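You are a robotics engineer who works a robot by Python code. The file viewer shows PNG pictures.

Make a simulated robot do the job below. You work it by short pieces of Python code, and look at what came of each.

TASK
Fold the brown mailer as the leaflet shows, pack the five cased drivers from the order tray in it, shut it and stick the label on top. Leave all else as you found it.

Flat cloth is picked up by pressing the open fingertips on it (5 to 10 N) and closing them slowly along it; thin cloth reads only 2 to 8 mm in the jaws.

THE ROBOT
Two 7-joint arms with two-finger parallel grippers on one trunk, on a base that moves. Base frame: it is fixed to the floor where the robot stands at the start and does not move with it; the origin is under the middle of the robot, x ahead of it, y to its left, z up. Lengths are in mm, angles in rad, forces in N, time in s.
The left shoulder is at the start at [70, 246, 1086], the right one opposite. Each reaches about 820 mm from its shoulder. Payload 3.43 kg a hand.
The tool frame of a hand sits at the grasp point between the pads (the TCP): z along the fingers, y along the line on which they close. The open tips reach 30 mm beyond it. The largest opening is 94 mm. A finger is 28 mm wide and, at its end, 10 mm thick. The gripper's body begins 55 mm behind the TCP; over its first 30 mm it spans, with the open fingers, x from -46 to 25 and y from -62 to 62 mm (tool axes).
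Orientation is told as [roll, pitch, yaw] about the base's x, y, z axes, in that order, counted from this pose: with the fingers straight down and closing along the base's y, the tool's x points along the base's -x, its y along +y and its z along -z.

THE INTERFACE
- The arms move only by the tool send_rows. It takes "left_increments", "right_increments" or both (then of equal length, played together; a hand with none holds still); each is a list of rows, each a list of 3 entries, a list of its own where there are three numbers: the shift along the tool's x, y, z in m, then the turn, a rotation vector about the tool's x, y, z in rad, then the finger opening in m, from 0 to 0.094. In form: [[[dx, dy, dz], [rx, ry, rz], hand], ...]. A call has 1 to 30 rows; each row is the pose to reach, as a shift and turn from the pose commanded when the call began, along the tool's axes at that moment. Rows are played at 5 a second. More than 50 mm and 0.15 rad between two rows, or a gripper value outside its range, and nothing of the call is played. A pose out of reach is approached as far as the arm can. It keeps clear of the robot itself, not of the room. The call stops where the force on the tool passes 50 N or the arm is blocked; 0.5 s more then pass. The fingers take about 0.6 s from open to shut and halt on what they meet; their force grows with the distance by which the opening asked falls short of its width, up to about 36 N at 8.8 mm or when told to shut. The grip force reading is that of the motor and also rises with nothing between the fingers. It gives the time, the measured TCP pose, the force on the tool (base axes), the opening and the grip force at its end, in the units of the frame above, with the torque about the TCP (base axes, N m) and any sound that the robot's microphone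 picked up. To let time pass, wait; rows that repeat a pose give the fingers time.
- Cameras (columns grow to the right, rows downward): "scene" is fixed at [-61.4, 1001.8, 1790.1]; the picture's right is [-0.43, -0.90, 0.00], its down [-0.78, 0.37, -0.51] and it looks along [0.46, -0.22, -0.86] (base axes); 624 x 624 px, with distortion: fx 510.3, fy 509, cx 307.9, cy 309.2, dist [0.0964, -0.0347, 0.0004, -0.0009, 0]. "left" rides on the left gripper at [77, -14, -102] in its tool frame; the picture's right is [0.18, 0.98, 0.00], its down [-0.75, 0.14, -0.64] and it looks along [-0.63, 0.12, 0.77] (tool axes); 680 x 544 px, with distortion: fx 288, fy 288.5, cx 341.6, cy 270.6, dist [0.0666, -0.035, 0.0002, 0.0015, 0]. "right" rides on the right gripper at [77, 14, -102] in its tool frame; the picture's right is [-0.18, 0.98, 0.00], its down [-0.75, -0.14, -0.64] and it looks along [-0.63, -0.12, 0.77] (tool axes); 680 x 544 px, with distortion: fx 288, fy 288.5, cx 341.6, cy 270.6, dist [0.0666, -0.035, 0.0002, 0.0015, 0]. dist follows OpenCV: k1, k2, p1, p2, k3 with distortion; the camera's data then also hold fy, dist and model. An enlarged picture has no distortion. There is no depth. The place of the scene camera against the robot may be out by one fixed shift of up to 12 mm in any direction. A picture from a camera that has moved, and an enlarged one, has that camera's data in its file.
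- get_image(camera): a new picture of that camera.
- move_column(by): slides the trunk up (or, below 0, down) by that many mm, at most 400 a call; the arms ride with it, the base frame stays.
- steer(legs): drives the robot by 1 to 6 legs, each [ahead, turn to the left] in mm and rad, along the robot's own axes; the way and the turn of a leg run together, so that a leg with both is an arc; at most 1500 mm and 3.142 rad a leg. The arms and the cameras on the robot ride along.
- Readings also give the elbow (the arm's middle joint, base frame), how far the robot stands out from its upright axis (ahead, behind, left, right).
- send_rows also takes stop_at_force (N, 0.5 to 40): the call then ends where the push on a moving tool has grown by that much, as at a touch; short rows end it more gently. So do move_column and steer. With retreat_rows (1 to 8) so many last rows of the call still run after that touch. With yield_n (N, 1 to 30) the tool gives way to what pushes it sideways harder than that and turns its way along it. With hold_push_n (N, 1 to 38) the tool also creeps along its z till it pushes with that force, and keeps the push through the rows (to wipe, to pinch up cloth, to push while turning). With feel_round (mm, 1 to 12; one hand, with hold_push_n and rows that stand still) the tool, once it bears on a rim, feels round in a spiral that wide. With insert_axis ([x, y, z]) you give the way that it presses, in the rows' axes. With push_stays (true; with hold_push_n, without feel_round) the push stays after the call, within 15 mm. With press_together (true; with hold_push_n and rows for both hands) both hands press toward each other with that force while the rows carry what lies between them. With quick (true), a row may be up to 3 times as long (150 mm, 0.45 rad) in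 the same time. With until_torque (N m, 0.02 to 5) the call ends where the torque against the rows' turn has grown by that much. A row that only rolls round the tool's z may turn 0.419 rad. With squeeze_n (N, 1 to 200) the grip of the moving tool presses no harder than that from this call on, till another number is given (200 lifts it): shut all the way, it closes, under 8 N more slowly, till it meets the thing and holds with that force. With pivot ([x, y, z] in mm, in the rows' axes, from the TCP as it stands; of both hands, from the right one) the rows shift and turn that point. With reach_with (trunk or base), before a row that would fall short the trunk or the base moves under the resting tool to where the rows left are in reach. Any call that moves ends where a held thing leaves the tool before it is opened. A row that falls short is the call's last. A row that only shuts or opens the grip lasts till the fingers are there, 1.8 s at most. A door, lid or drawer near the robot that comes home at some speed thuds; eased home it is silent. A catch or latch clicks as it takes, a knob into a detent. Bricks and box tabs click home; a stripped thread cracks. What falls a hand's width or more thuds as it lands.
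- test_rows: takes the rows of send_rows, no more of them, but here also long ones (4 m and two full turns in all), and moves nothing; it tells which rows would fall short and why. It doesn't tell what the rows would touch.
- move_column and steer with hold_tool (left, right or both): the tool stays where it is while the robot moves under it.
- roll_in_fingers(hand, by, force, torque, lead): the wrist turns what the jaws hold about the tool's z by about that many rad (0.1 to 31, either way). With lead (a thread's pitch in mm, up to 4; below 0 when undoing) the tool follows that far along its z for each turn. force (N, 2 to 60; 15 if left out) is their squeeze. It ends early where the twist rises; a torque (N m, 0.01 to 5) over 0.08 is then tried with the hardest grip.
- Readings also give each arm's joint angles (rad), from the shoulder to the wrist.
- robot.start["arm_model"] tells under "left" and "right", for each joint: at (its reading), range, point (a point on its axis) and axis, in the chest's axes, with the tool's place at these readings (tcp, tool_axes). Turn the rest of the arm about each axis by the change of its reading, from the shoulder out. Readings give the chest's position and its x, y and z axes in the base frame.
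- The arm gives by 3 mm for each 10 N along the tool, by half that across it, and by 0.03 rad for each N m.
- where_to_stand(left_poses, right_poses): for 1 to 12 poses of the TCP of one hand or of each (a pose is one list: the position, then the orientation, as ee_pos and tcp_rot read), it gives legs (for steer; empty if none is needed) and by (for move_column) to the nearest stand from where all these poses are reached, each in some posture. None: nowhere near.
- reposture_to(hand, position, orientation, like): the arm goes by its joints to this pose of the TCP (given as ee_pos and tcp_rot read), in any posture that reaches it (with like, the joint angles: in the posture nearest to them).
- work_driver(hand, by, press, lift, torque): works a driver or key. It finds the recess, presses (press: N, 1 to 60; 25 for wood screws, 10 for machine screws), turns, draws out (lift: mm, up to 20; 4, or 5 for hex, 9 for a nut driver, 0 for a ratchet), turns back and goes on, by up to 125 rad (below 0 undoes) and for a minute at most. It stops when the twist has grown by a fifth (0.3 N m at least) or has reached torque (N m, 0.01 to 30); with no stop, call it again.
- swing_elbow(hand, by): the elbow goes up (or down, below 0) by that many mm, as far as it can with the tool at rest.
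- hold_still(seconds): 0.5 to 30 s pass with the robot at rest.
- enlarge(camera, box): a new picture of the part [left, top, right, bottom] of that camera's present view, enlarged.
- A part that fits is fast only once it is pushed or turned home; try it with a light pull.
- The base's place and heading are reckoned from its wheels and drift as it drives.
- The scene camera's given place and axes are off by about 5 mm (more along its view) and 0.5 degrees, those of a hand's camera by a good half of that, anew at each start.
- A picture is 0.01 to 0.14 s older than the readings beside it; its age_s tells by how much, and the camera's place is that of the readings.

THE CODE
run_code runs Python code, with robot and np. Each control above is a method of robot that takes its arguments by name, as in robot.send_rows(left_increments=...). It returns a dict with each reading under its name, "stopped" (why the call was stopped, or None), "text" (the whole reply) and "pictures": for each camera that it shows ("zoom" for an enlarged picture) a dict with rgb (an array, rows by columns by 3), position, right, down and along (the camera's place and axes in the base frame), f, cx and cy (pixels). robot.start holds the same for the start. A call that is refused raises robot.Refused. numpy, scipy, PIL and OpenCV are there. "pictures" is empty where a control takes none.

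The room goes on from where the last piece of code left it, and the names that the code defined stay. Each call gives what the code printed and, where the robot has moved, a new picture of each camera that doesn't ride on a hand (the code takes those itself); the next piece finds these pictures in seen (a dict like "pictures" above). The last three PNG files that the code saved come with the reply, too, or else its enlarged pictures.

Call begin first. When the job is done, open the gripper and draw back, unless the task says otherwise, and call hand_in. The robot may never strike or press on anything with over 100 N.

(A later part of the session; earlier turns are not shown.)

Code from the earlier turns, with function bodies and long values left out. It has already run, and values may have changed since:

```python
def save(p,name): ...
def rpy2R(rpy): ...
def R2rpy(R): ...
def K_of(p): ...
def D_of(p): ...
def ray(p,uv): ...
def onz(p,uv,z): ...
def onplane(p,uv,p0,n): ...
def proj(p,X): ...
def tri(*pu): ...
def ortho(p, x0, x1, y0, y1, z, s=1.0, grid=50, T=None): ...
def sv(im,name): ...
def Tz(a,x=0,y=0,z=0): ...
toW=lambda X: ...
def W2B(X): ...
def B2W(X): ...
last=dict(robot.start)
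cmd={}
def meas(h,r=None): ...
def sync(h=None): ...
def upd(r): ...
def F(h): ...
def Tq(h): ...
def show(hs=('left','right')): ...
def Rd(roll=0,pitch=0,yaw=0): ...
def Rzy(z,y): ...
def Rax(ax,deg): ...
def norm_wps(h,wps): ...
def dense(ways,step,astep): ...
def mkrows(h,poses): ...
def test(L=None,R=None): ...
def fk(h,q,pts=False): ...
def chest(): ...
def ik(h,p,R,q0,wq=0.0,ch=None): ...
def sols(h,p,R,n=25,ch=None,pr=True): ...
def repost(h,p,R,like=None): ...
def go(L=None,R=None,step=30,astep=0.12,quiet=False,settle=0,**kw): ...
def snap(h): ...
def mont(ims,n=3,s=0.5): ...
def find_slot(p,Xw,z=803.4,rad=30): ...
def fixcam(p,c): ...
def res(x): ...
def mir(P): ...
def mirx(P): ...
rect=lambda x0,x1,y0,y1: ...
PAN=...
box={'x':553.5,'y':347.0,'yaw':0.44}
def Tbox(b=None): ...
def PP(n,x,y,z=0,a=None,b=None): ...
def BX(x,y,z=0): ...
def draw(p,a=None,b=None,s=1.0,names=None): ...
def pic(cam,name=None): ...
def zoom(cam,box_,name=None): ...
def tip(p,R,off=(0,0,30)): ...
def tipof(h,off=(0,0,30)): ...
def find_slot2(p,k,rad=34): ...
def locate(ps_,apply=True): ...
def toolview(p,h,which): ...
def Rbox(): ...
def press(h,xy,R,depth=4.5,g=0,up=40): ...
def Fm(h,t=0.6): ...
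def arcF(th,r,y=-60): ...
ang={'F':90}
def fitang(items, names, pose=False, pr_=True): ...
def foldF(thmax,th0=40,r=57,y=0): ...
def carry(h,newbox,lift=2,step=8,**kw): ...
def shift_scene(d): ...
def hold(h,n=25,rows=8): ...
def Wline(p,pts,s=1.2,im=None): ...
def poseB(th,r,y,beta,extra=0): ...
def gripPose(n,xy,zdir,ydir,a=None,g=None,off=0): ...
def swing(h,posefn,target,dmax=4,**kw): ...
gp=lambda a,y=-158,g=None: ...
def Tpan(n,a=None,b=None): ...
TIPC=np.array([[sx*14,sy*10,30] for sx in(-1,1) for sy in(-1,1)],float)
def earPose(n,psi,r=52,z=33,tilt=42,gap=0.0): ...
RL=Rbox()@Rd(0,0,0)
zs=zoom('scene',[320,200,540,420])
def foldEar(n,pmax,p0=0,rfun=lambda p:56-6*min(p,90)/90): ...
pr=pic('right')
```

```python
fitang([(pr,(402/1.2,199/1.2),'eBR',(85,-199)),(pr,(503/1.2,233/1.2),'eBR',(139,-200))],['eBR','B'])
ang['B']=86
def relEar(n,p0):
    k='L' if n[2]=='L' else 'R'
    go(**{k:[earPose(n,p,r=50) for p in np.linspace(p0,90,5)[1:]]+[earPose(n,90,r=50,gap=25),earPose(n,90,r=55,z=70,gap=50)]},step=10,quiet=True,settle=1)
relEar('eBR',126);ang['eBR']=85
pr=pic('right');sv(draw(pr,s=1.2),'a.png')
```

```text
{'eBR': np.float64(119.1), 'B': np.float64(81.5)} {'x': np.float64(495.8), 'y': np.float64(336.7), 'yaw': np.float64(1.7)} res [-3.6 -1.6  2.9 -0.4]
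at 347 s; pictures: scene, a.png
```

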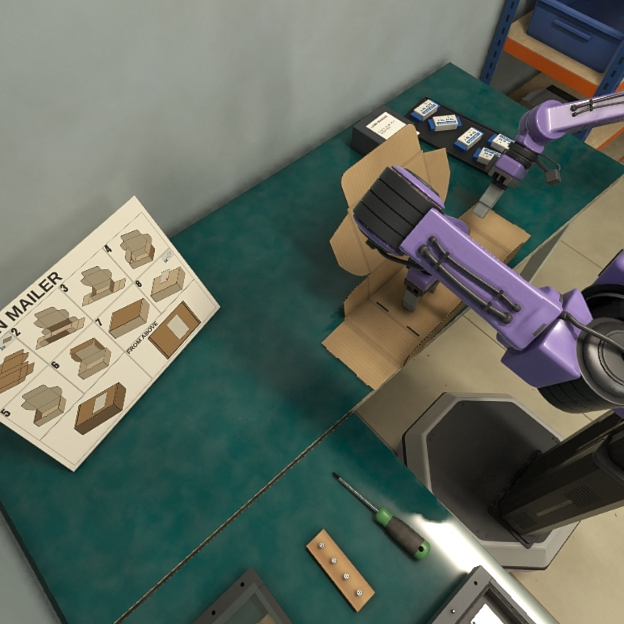

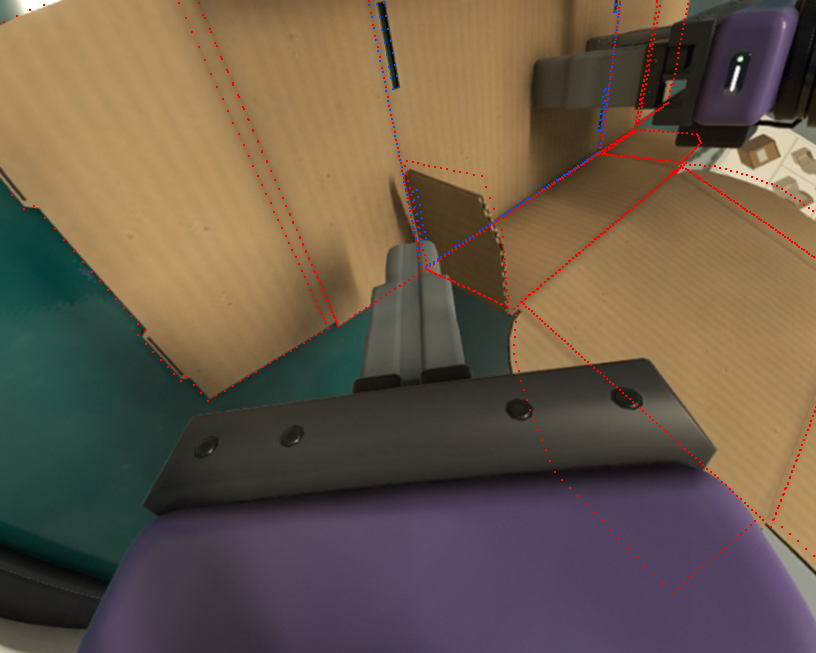

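```python
fitang([(pr,(409/1.2,170/1.2),'eBR',(85,-199)),(pr,(483/1.2,195/1.2),'eBR',(139,-200))],['eBR','B'])
z2=zoom('scene',[325,230,425,330]);sv(draw(z2,s=1.3),'a.png')
zr=zoom('right',[280,60,480,300]);sv(draw(zr,s=1.3),'b.png')
```

```text
{'eBR': np.float64(81.2), 'B': np.float64(81.0)} {'x': np.float64(495.8), 'y': np.float64(336.7), 'yaw': np.float64(1.7)} res [-2.1 -0.6  1.6  0.1]
at 347 s; pictures: a.png, b.png
```

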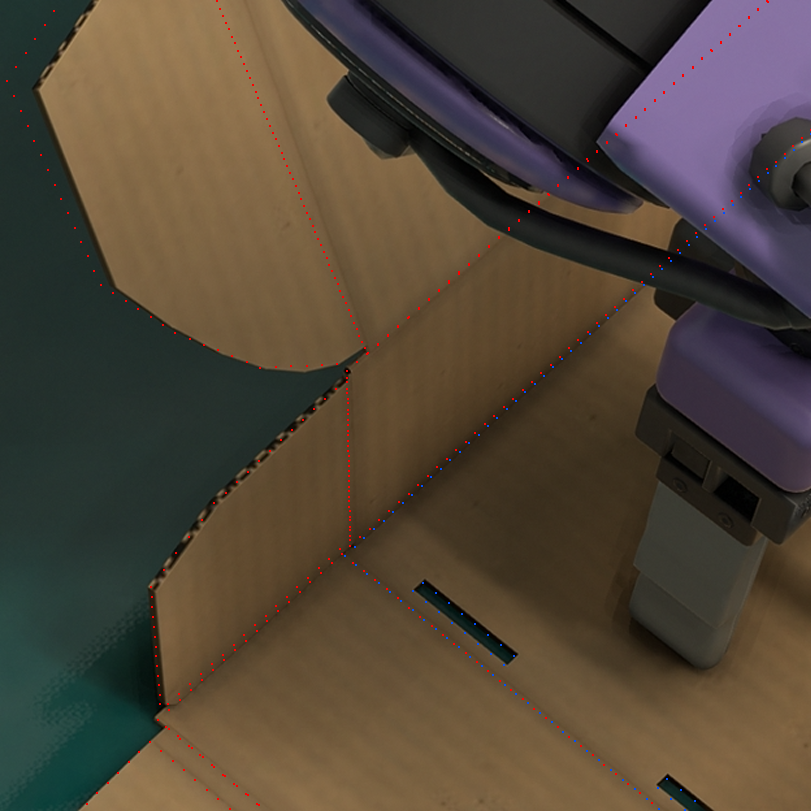

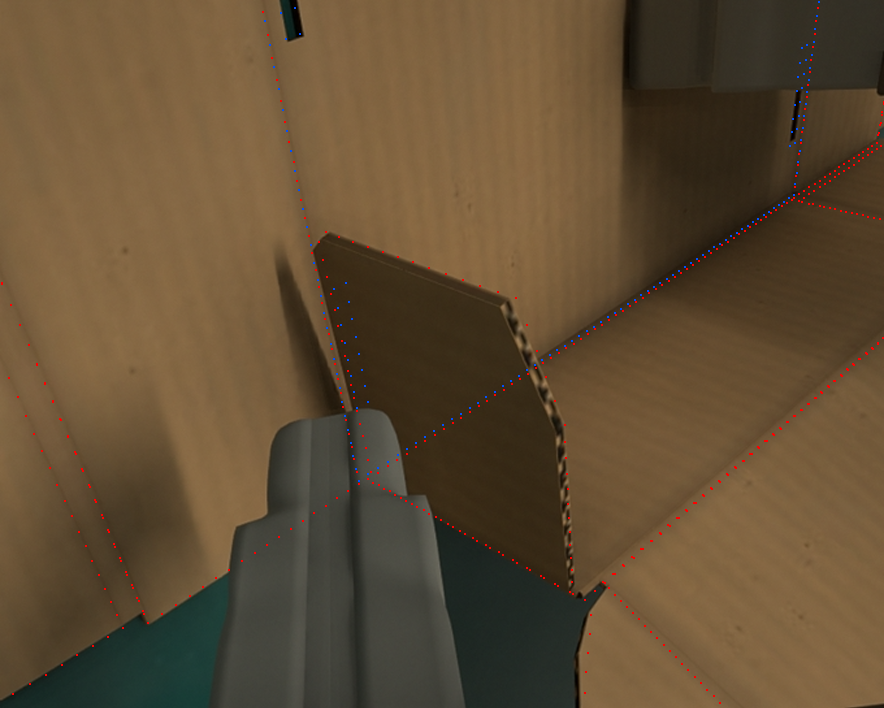

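```python
za=zoom('scene',[325,230,425,330]);Fm('right',25);zb=zoom('scene',[325,230,425,330])
d=np.abs(za['rgb'].astype(int)-zb['rgb']).sum(2);print(d.mean(),(d>60).sum())
im=np.stack([za['rgb'][...,0],zb['rgb'][...,0],zb['rgb'][...,0]],2);sv(im,'a.png')
```

```text
2.8732202292899407 303
at 372 s; pictures: scene, a.png
```

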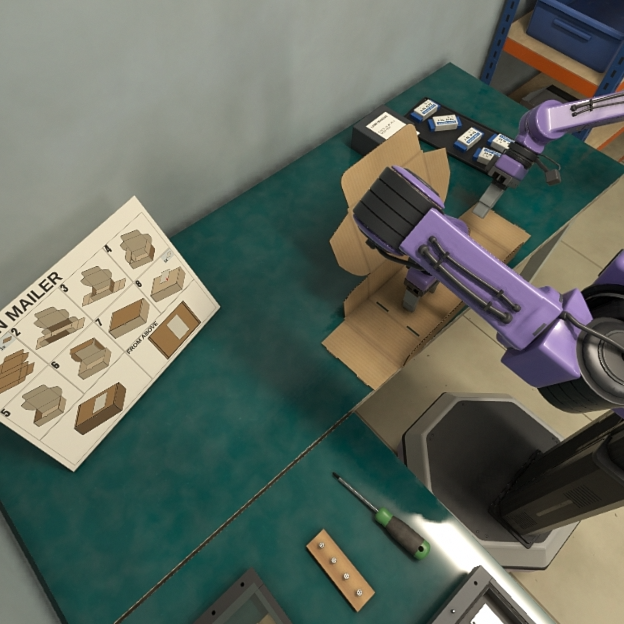

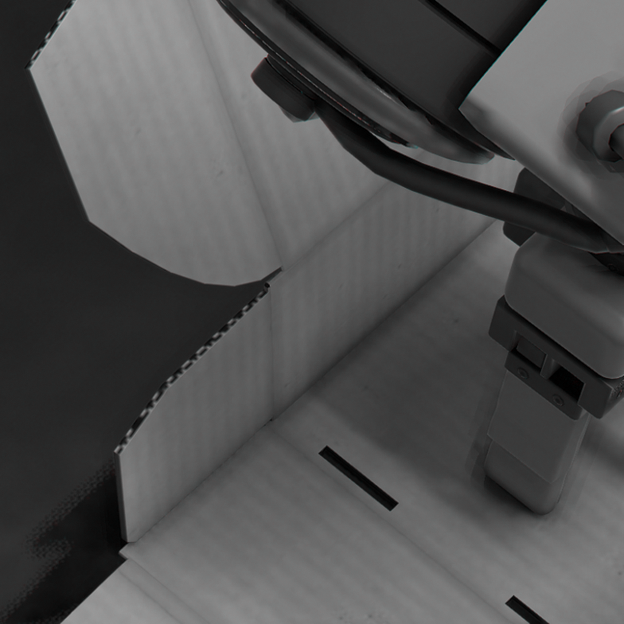

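```python
ang['B']=82
go(R=[earPose('eBR',80,r=50,gap=15)],step=12,quiet=True)
foldEar('eBR',131,p0=80);relEar('eBR',131);ang['eBR']=89
pr=pic('right');sv(draw(pr,s=1.2),'a.png')
go(R=[(cmd['right'][0]+[0,-40,40],None),earPose('eFR',0,r=115,z=90,gap=15),earPose('eFR',0,r=100,z=45,gap=14),earPose('eFR',0,r=56,gap=12)],step=15,settle=2)
foldEar('eFR',131)
pr=pic('right');sv(draw(pr,s=1.2),'b.png')
relEar('eFR',131);ang['eFR']=89
go(R=(tip(BX(0,-130,130),Rd(0,0,0)),Rd(0,0,0),94),settle=2)
pr=pic('right');sv(draw(pr,s=1.2),'c.png')
```

```text
95 [ 0.2  0.3 -0.7] | 112 [ 0.1 -1.  -0.4] | 131 [-0.7 -1.4  0.1] | 
R p [390.6 127.  851.8] rpy [41.8  0.1  1.6] F [ 0.  -0.2 -0.4] w 0.0 g 27.3 elb [ 229.7 -215.  1187.2]
20 [-1.8  1.3 -1.2] | 45 [-1.8 -0.3 -0.6] | 70 [-0.6  0.5  0.6] | 95 [ 0.4 -0.9  0.2] | 112 [-0.1 -2.2 -0.8] | 131 [ 0.4 -0.6  0.1] | 
R p [500.4 207.5 963.6] rpy [-0.1 -0.3 -0.1] F [-0.3  0.1  0. ] w 93.9 g 0.1 elb [ 408.1 -114.5 1175.7]
at 398 s; pictures: scene, a.png, b.png, c.png
```

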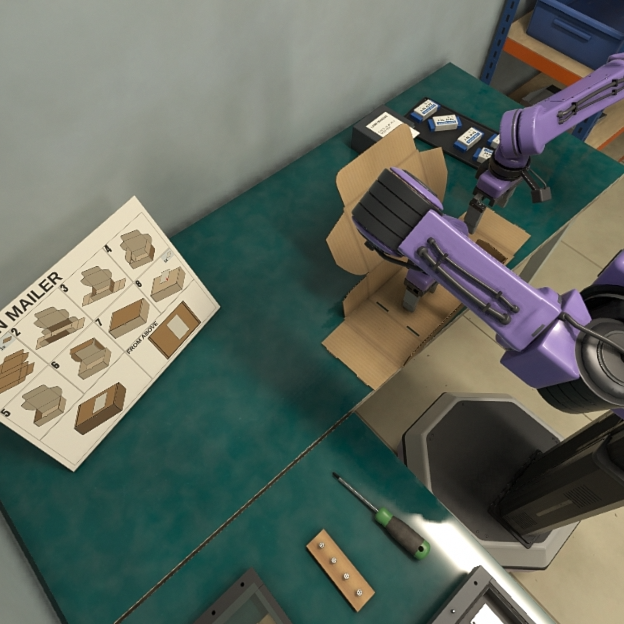

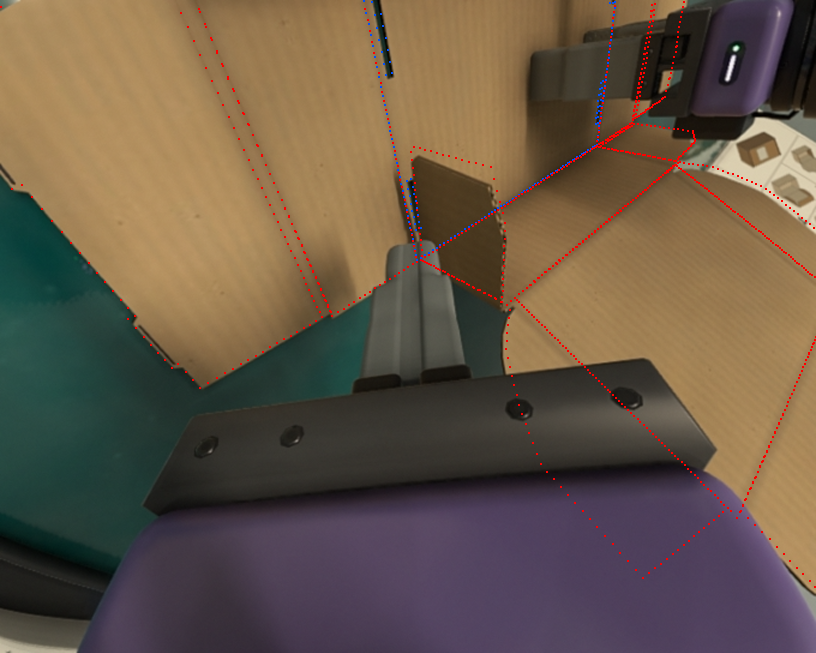

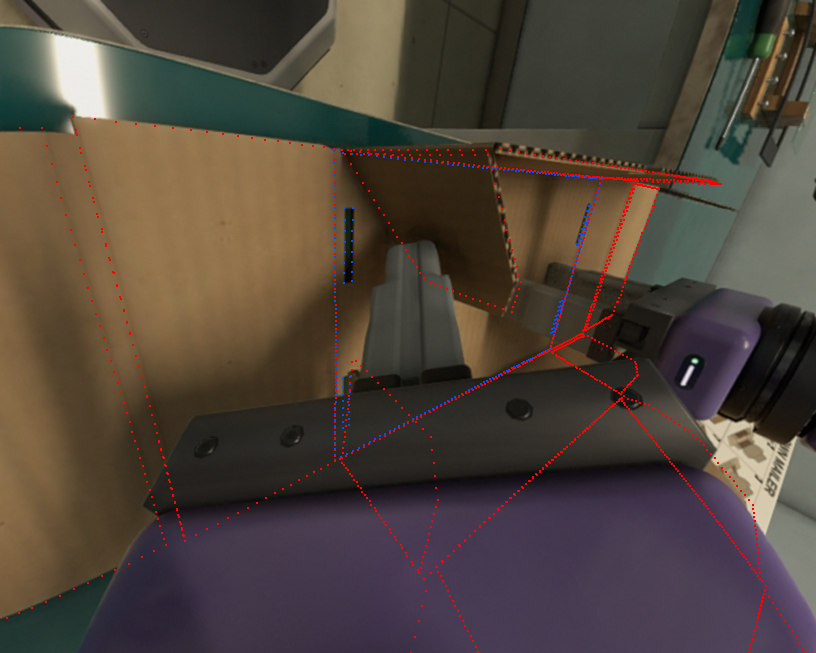

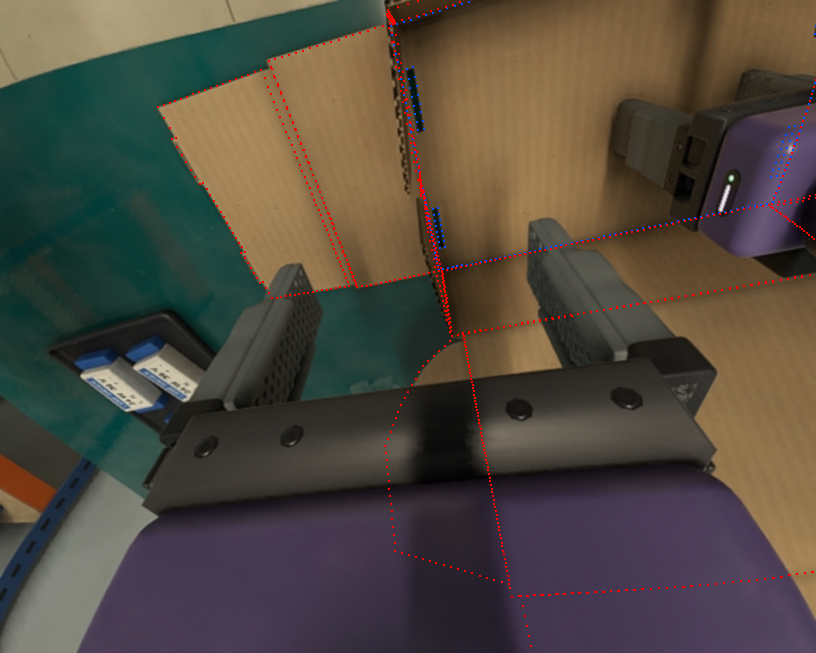

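```python
z2=zoom('scene',[325,230,425,330]);ang.update(B=77,lid=-22,eBR=85,eFR=83);a=draw(z2)
RR=Rbox()@Rd(15,0,0)
def earTop(Bv,up=0,n='eBR',d=42):
    s=1 if n[2]=='L' else -1;R=Rbox()@Rd(-s*15,0,0)
    return (tip(PP(n,81+69.5,s*(123+d),0,a=dict(ang,B=Bv))+[0,0,up],R),R,0)
go(R=[earTop(77,40),earTop(77,6)],step=12,settle=2)
for b in (80,84,88,91,94):
    go(R=earTop(b,0.5),step=4,quiet=True);print(b,Fm('right',0.5),tipof('right'))
    if F('right')[2]>5: break
z3=zoom('scene',[325,230,425,330]);bb=draw(z3,a=dict(ang,B=90))
go(R=[earTop(88,3),earTop(85,12),earTop(85,40)],step=4,settle=2)
z4=zoom('scene',[325,230,425,330]);c=draw(z4,a=dict(ang,B=85));sv(np.hstack([a,bb,c]),'a.png')
```

```text
R p [554.2 204.4 914.7] rpy [15.   0.   1.5] F [-0.5 -0.2  0. ] w 0.0 g 28.1 elb [ 382.  -128.3 1136.3]
80 [-1.5 -0.7  3.4] [550.5 210.8 879.6]
84 [0.9 0.3 1.8] [545.  209.6 876.5]
88 [-0.3 -0.3  0. ] [540.4 211.  874.6]
91 [0.6 0.1 1.8] [536.4 210.5 873. ]
94 [-0.9 -0.   3.3] [533.  210.7 869.8]
R p [543.7 203.3 944.6] rpy [15.  -0.1  1.5] F [0.2 0.8 0.1] w 0.0 g 27.9 elb [ 378.4 -136.4 1150.7]
at 410 s; pictures: scene, a.png
```

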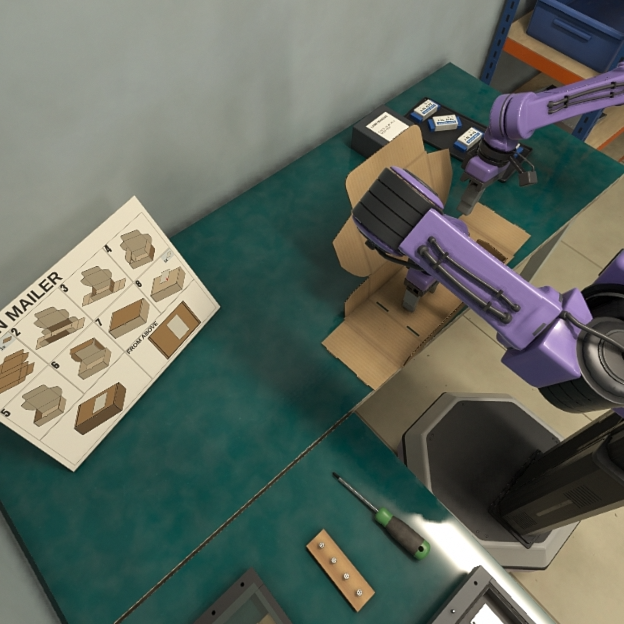

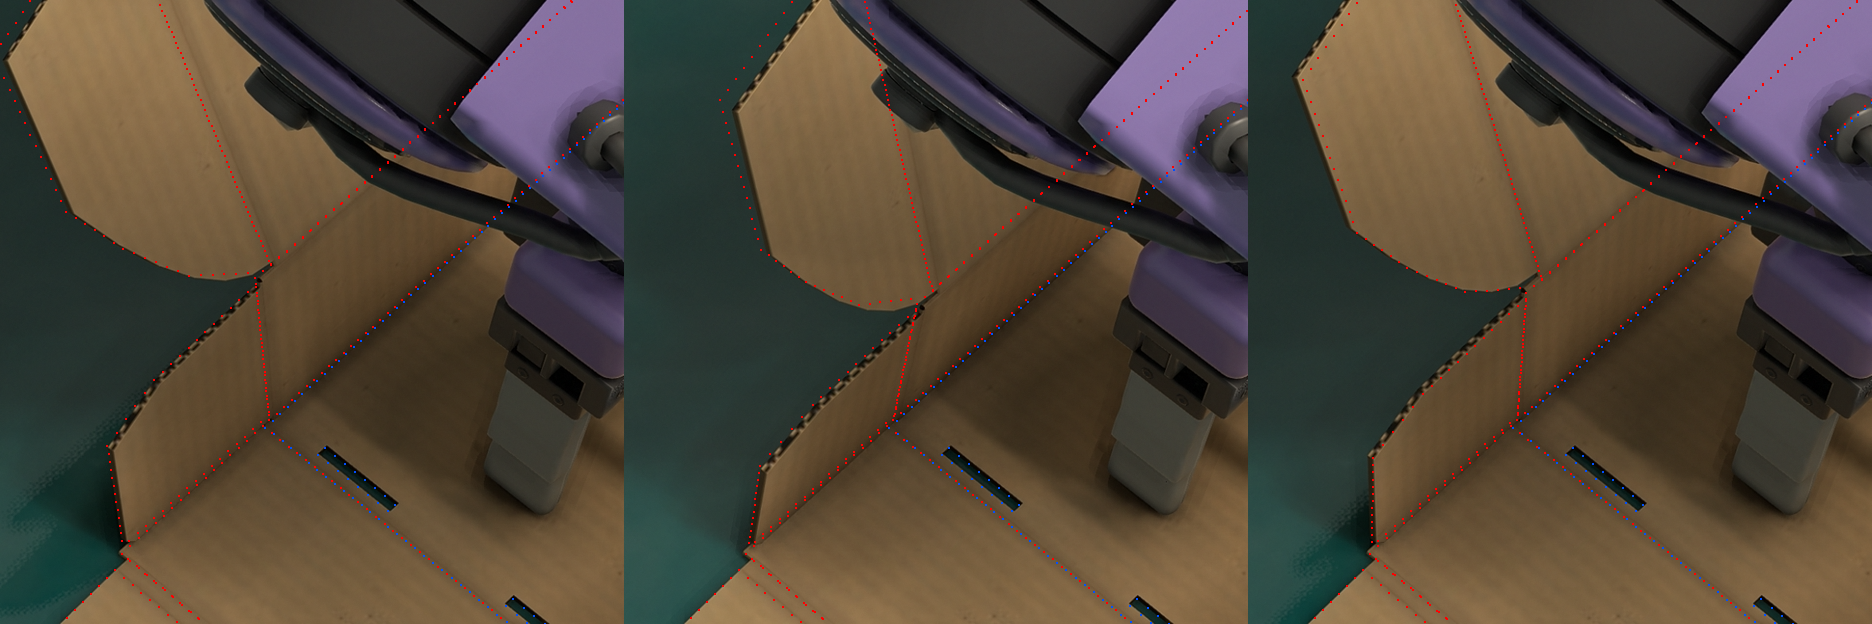

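```python
ang.update(B=84.5,lid=-23)
RL=Rbox()@Rd(0,0,0)
go(L=[(tip(BX(0,45,20),RL),RL),(tip(BX(0,60,130),RL),RL),earPose('eBL',0,r=115,z=95,gap=-30)],quiet=True,step=20)
go(R=(tip(BX(0,-45,120),RL),RL,60),quiet=True)
press('right',(0,-45),RL,depth=5,g=60,up=60)
pl=pic('left');pr=pic('right');locate([pl,pr])
go(L=[earPose('eBL',0,r=110,z=60,gap=14),earPose('eBL',0,r=100,z=40,gap=14),earPose('eBL',0,r=56,gap=12)],step=12,settle=2)
pl=pic('left');sv(draw(pl,s=1.2),'a.png')
if np.linalg.norm(F('left'))<2.5:
    ang['B']=82;foldEar('eBL',133);pl=pic('left');sv(draw(pl,s=1.2),'b.png');relEar('eBL',133);ang['eBL']=86
    pl=pic('left');sv(draw(pl,s=1.2),'c.png')
```

```text
R p [496.6 292.1 833.3] rpy [-0.1 -0.1  1.3] F [ 0.1 -2.6 13.7] w 60.3 g 0.4 elb [ 438.2  -28.5 1102.7]
slots [(0, array([456.5, 218.9]))]
L p [600.9 545.6 848.6] rpy [-42.1  -0.3   1.5] F [-0.3 -0.  -0.4] w 0.2 g 27.0 elb [ 365.1  793.7 1196.8]
20 [ 1.  -0.  -0.5] | 45 [ 0.9  0.4 -1.4] | 70 [0.1 1.1 0.7] | 95 [-0.4  1.1 -0.1] | 112 [ 0.9  0.5 -1.7] | 133 [-0.5  1.5  1.5] |
at 433 s; pictures: scene, a.png, b.png, c.png
```

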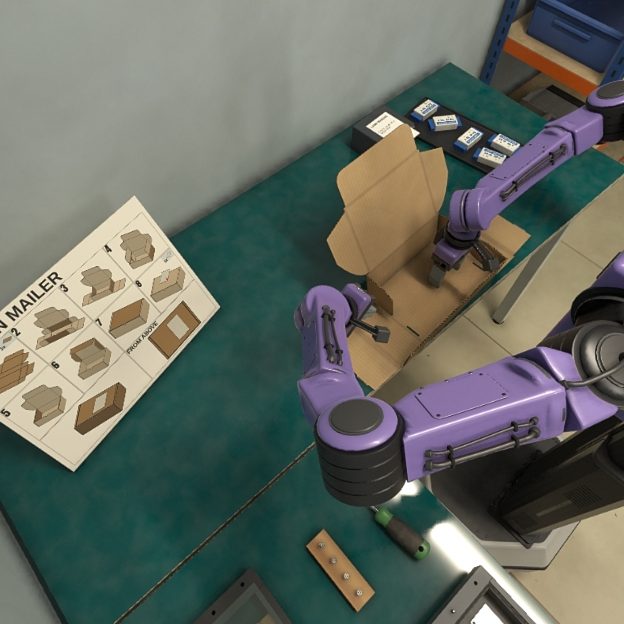

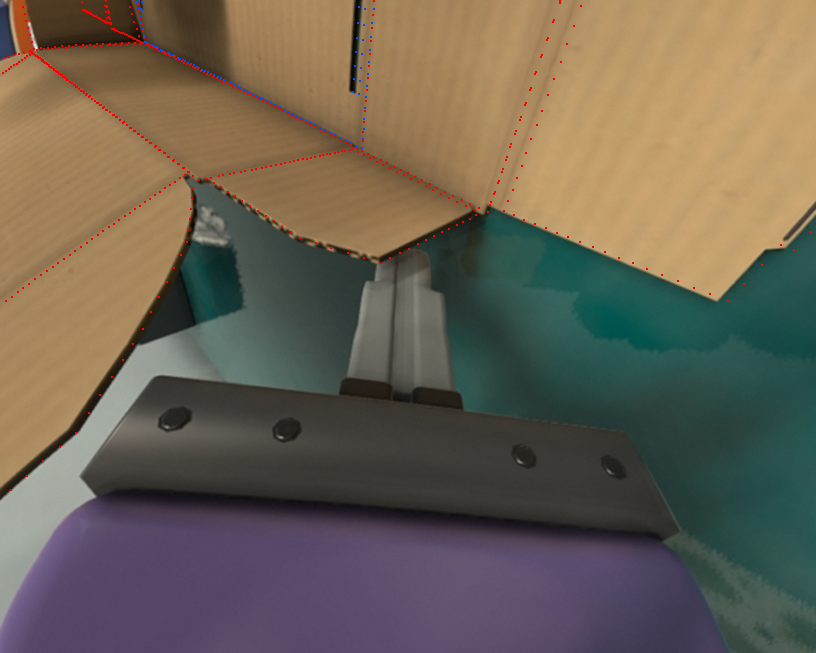

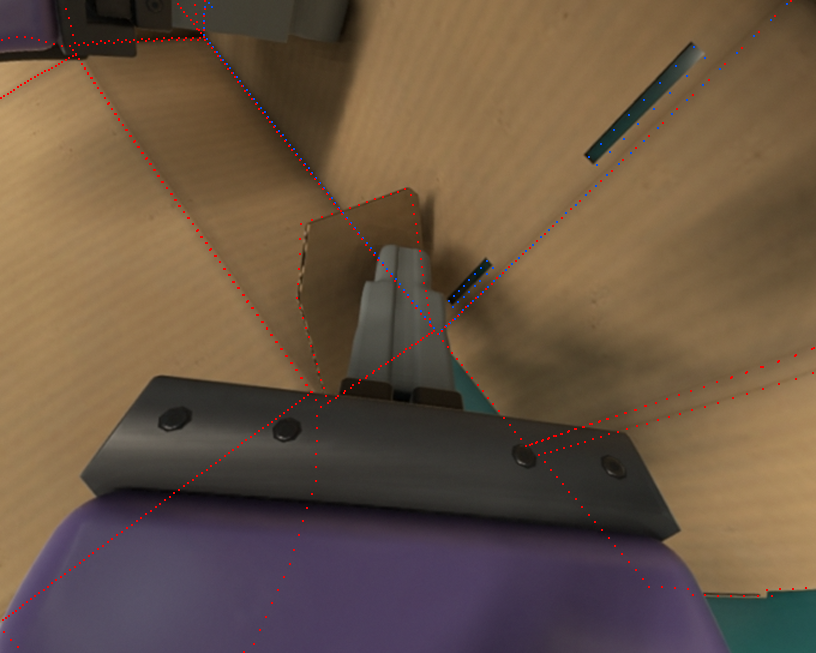

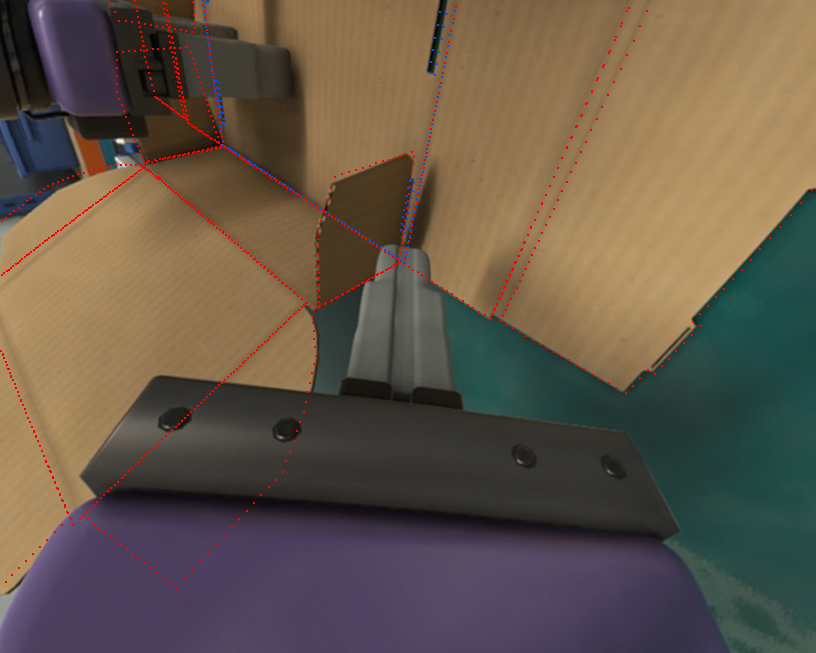

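```python
ang['F']=86
go(L=[(cmd['left'][0]+[0,40,40],None),earPose('eFL',0,r=115,z=90,gap=15),earPose('eFL',0,r=100,z=45,gap=15),earPose('eFL',0,r=56,gap=13)],step=15,settle=2)
if np.linalg.norm(F('left'))<2.5:
    foldEar('eFL',134);pl=pic('left');sv(draw(pl,s=1.2),'a.png');relEar('eFL',134);ang['eFL']=86
    go(L=(tip(BX(0,130,130),Rd(0,0,0)),Rd(0,0,0),94),settle=2)
    pl=pic('left');sv(draw(pl,s=1.2),'b.png')
    zs=zoom('scene',[320,200,540,420]);locate([pl,zs]);sv(draw(zs,s=1.4),'c.png')
```

```text
L p [378.4 540.9 850.1] rpy [-42.3  -0.2   1.8] F [ 0.8  1.  -0.3] w 0.2 g 26.9 elb [ 150.8  846.9 1165.1]
20 [-0.9 -1.4 -1.2] | 45 [-1.4 -0.3  0.5] | 70 [0.5 0.5 0.3] | 95 [1.8 1.1 0.2] | 112 [-0.2  2.1 -1.2] | 134 [ 0.   1.7 -1. ] | 
L p [493.5 468.6 962.6] rpy [-0.1 -0.2  0.2] F [-0.3 -1.   0.2] w 94.0 g 0.0 elb [ 386.   655.  1408.2]
box [494.6 336.4   1.7] [2, 3] res 0.1
at 451 s; pictures: scene, a.png, b.png, c.png
```

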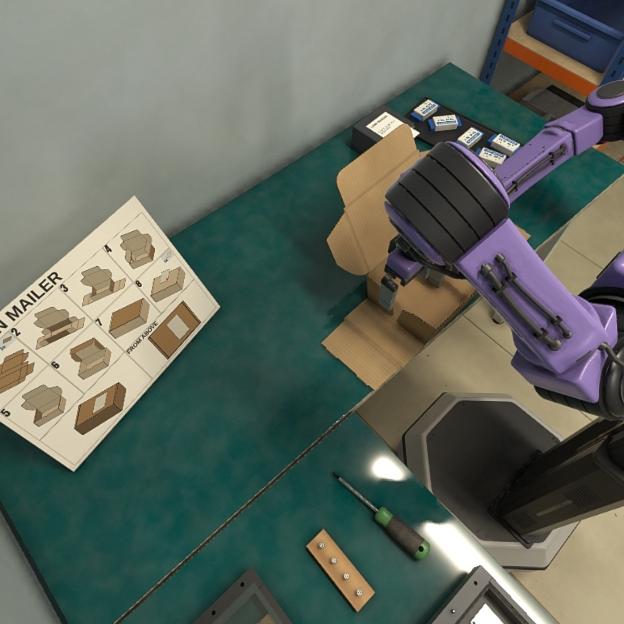

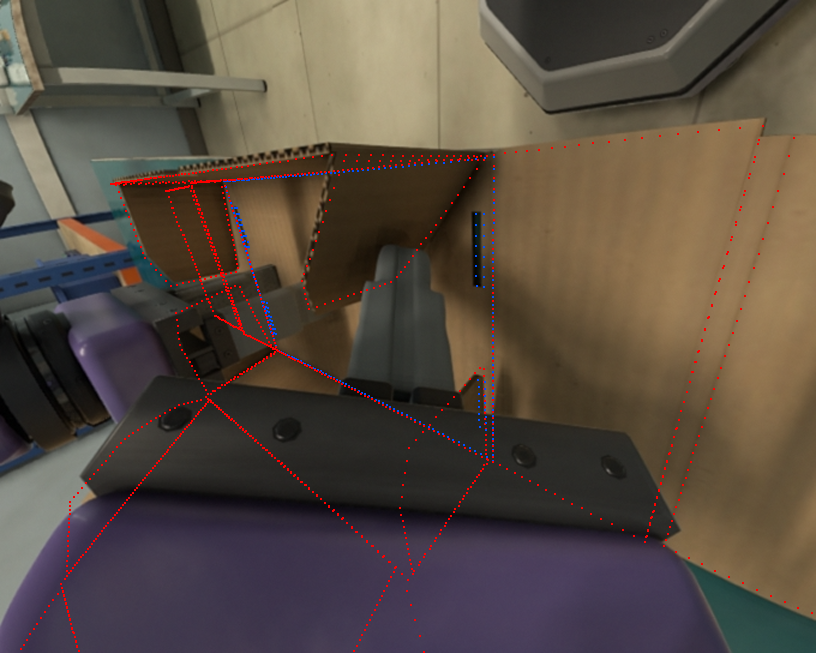

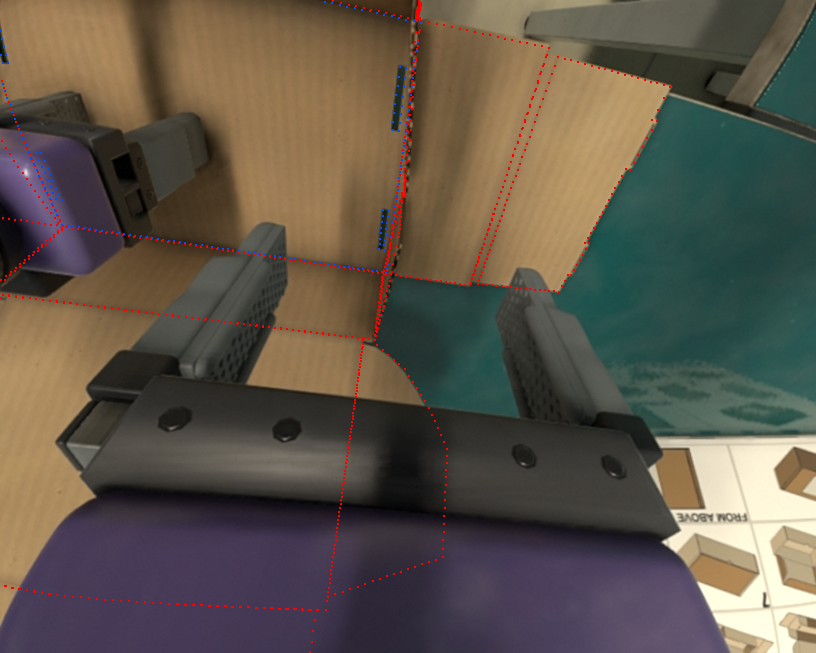

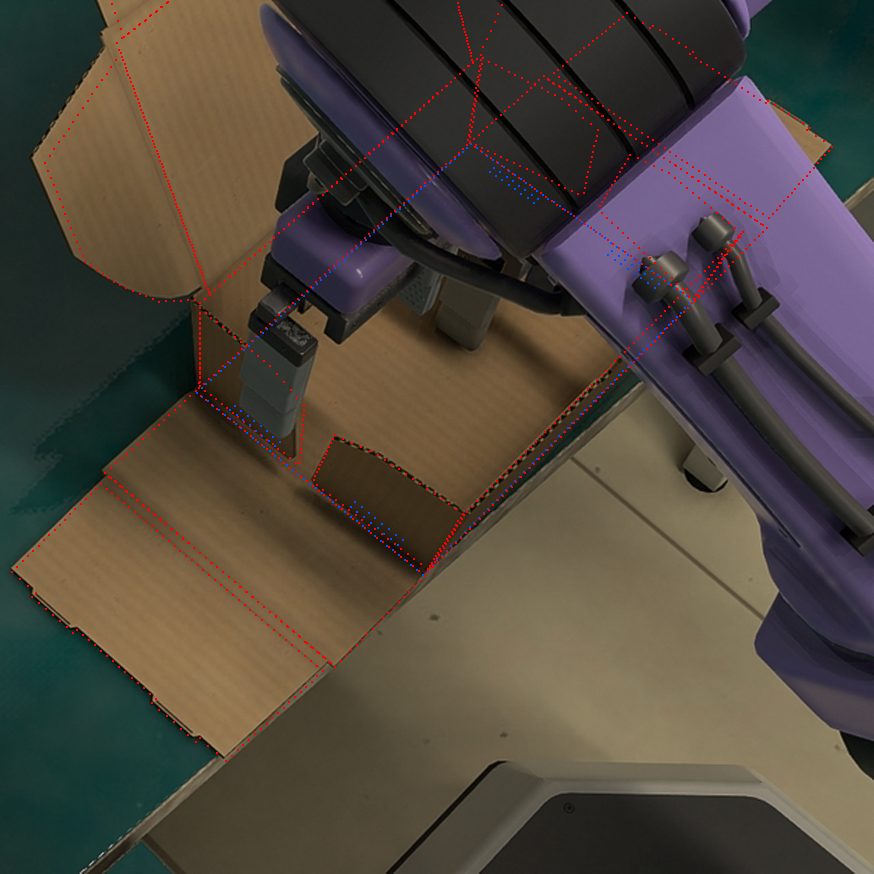

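```python
go(L=(tip(BX(0,190,140),Rd(0,0,0)),Rd(0,0,0),94),quiet=True)
R_=Rbox()@Rd(0,0,0)
go(R=[(tip(BX(0,-45,12),R_),R_,60),(tip(BX(-40,0,12),R_),R_,90),(tip(BX(-55,0,6),R_),R_,90)],step=12,settle=1)
R_=Rd(0,0,-1.5)
go(R=[(tip([407,335,808.5],R_),R_,90)],step=4,settle=2)
go(R=[(tip([420,335,810],R_),R_,90),(tip([450,335,930],R_),R_,90)],step=15,quiet=True)
R_=Rd(0,12,0);go(L=([470,470,980],R_,94),R=([470,210,980],R_,94),settle=2,quiet=True)
box.update(x=472,y=335.5,yaw=-1);pl=pic('left');pr=pic('right');locate([pl,pr]);sv(draw(pl,s=1.2),'a.png');sv(draw(pr,s=1.2),'b.png')
```

```text
R p [438.9 334.9 839.7] rpy [-0.1  0.   1.3] F [ 0.4  1.1 -1. ] w 89.9 g 0.1 elb [ 446.1    4.3 1092.9]
R p [407.5 334.9 838.5] rpy [ 0.1 -0.1 -1.4] F [ 1.1 -0.1  0.2] w 89.9 g 0.1 elb [ 449.2    9.  1089.2]
box [473.1 338.   -1.6] [0, 1, 2, 3, 0, 1, 2] res 0.9
at 462 s; pictures: scene, a.png, b.png
```

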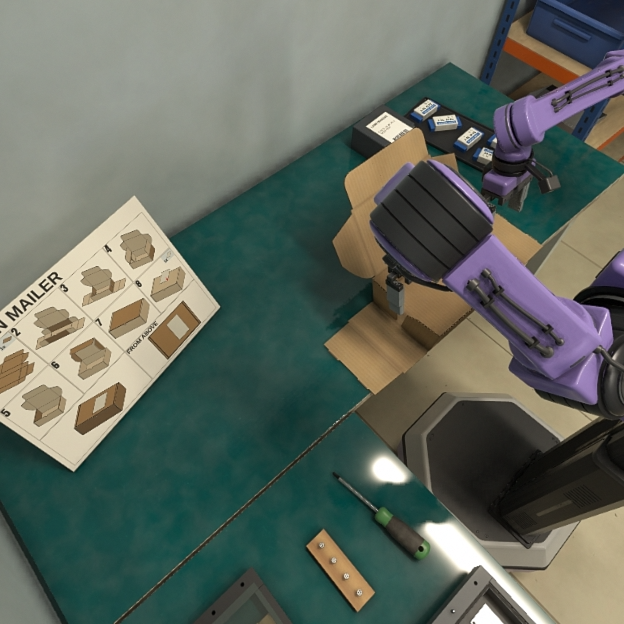

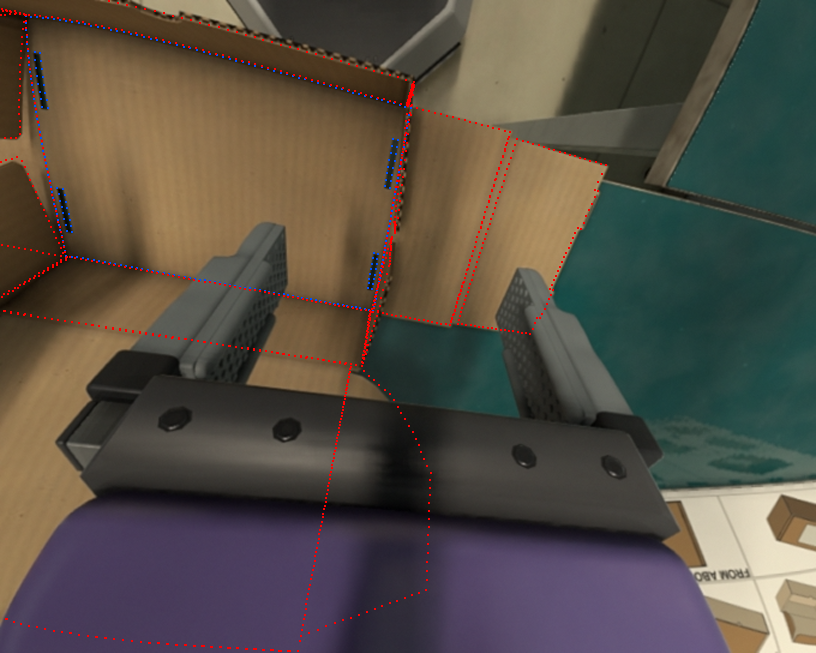

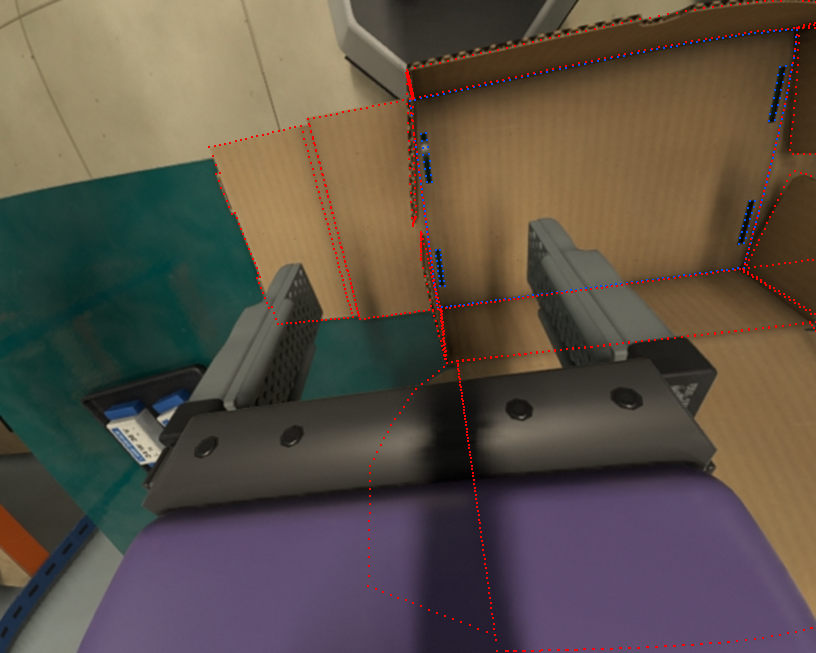

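```python
W2X=lambda X:(np.linalg.inv(Tbox())@np.r_[X,1])[:3]
for p,uv in ((pr,(210,158)),(pr,(100,181)),(pl,(605,182)),(pl,(700,205))): print(W2X(B2W(onz(p,np.array(uv)/1.2,801.4))))
RL=Rbox()@Rd(0,0,-90)
go(L=(tip(BX(5,58,120),RL),RL,70),quiet=True)
press('left',(5,58),RL,depth=6,g=70,up=60);hold('left',22)
def earTop(Bv,up=0,n='eBR',d=42):
    s=1 if n[2]=='L' else -1;f=1 if n[1]=='B' else -1;R=Rbox()@Rd(-s*15,0,0)
    return (tip(PP(n,f*(81+69.5),s*(123+d),0,a=dict(ang,**{n[1]:Bv}))+[0,0,up],R),R,0)
def upright(n,b0):
    k=n[2];h='left' if k=='L' else 'right'
    go(**{k:[earTop(b0,40,n),earTop(b0,6,n)]},step=12,settle=1,quiet=True)
    for b in (b0+3,(b0+94)/2,91,94,96):
        go(**{k:earTop(b,0.5,n)},step=4,quiet=True);f=Fm(h,0.5);print(b,f,end=' | ')
        if f[2]>4.5: break
    go(**{k:[earTop(88,3,n),earTop(85,12,n),earTop(85,40,n)]},step=5,quiet=True);print()
upright('eBR',79);ang['B']=85
upright('eFR',85);ang['F']=88
```

```text
[ -68.8 -284.1   -1.2]
[ -66.9 -379.6   -1.2]
[-64.7 287.7  -1.2]
[-64.2 372.7  -1.2]
L p [480.4 395.5 833.2] rpy [  0.1   0.  -91.7] F [-0.7  3.2 17.6] w 69.6 g 0.0 elb [ 463.1  633.  1260.5]
hold left [-0.1  3.3 21.1] None
82 [-1.3  0.5  2.3] | 86.5 [-0.  -0.7  0.7] | 91 [-0.6  0.5  1.5] | 94 [ 0.4 -0.2  2.3] | 96 [-0.7 -0.4  4.2] | 
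88 [-0.7 -0.5  0.4] | 89.5 [ 0.4 -0.8  1.4] | 91 [ 0.5 -0.1  0.4] | 94 [ 0.5 -0.1  2.8] | 96 [ 0.4 -0.3  4.2] |
at 493 s; pictures: scene
```

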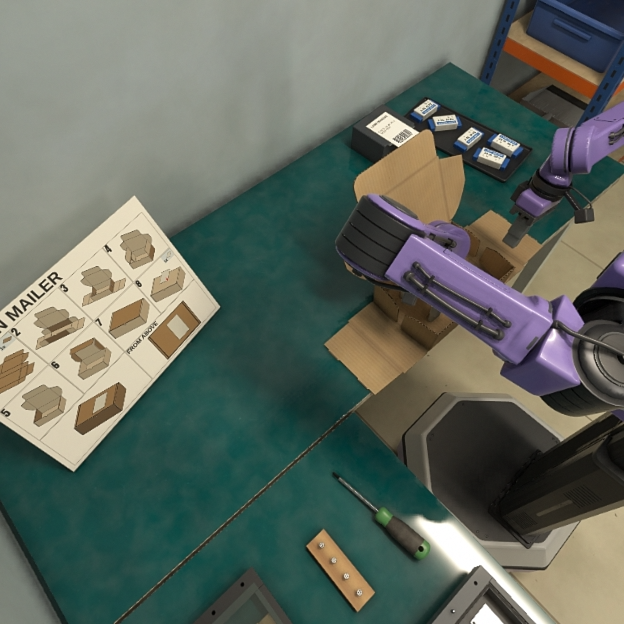

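```python
def sideRamp(side,th,r=62,lap=20,dz=0,dx=0):
    s=1 if side=='L' else -1
    R=Rbox()@Rd(0,-45,0)
    off=(-14,-s*10,30-lap)
    C=PP('S'+side,-82,s*(126+r),-1.1,a=dict(ang,**{'S'+side:th}))+Rbox()@np.array([dx,0,dz])
    return (tip(C,R,off),R,0)
test(R=[sideRamp('R',0,dz=110,dx=10),sideRamp('R',0,dz=10,dx=-30),sideRamp('R',0,dz=-4,dx=-30,lap=14),sideRamp('R',0,dz=-4,lap=14),sideRamp('R',45),sideRamp('R',88)])
pr=pic('right');sv(draw(pr,s=1.2),'a.png')
```

```text
right hand would fall short: row 1, 2, 3, 4, 5, 6 (row 1: joint 4 at its end (1 is at the shoulder); short by 80.0 mm and 0.785 rad; another posture of the arm reaches the last pose; with reach_with the robot looks for a place from which the rows are in reach)
at 493 s; pictures: scene, a.png
```

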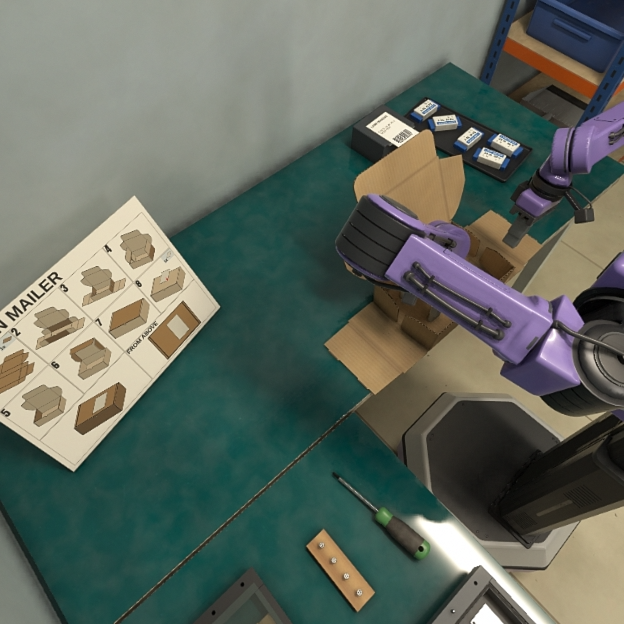

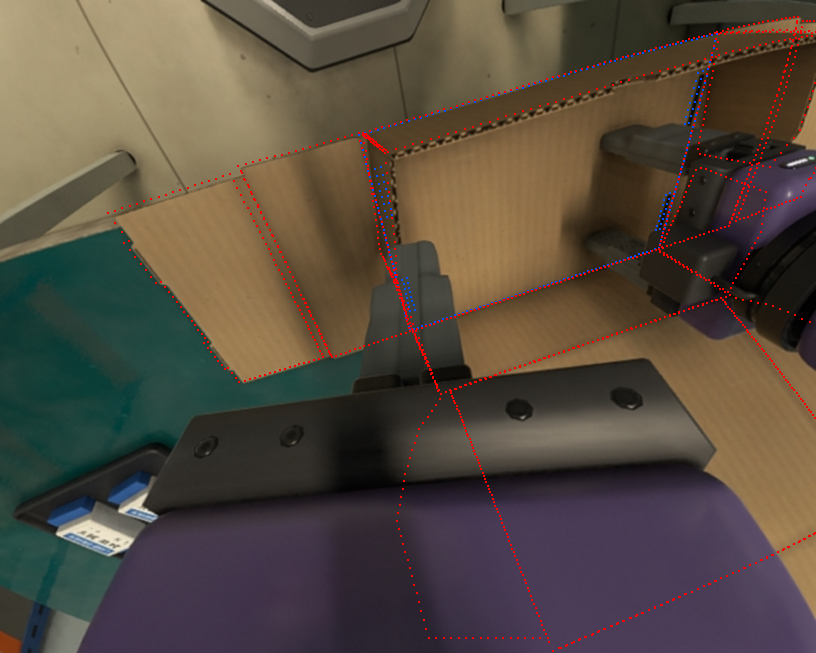

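```python
go(L=[(tip(BX(5,58,15),RL),RL),(tip(BX(5,58,120),RL),RL)],R=(cmd['right'][0]+[0,0,20],None),step=15,quiet=True)
r=upd(robot.steer(legs=[[-110,0]]));sync();print(r['stopped'],B2W([*last['robot x, y, heading'][:2],0]),last['robot x, y, heading'])
R_=Rd(0,12,0);go(L=([470,470,980],R_,94),R=([470,210,980],R_,94),settle=3,quiet=True)
pl=pic('left');pr=pic('right');locate([pl,pr]);sv(draw(pl,s=1.2),'a.png');sv(draw(pr,s=1.2),'b.png')
test(R=[sideRamp('R',0,dz=110,dx=10),sideRamp('R',0,dz=10,dx=-30),sideRamp('R',0,dz=-4,dx=-30,lap=14),sideRamp('R',0,dz=-4,lap=14),sideRamp('R',45),sideRamp('R',88)])
```

```text
None [  2.6 315.    0. ] [-94.9, 300.4, 0.325]
box [471.5 339.4  -1.4] [0, 1, 2, 3, 0, 1, 2] res 1.9
right hand would fall short: row 1 (row 1: joint 4 at its end (1 is at the shoulder); short by 8.0 mm and 0.052 rad; another posture of the arm reaches the last pose; with reach_with the robot looks for a place from which the rows are in reach)
at 502 s; pictures: scene, a.png, b.png
```

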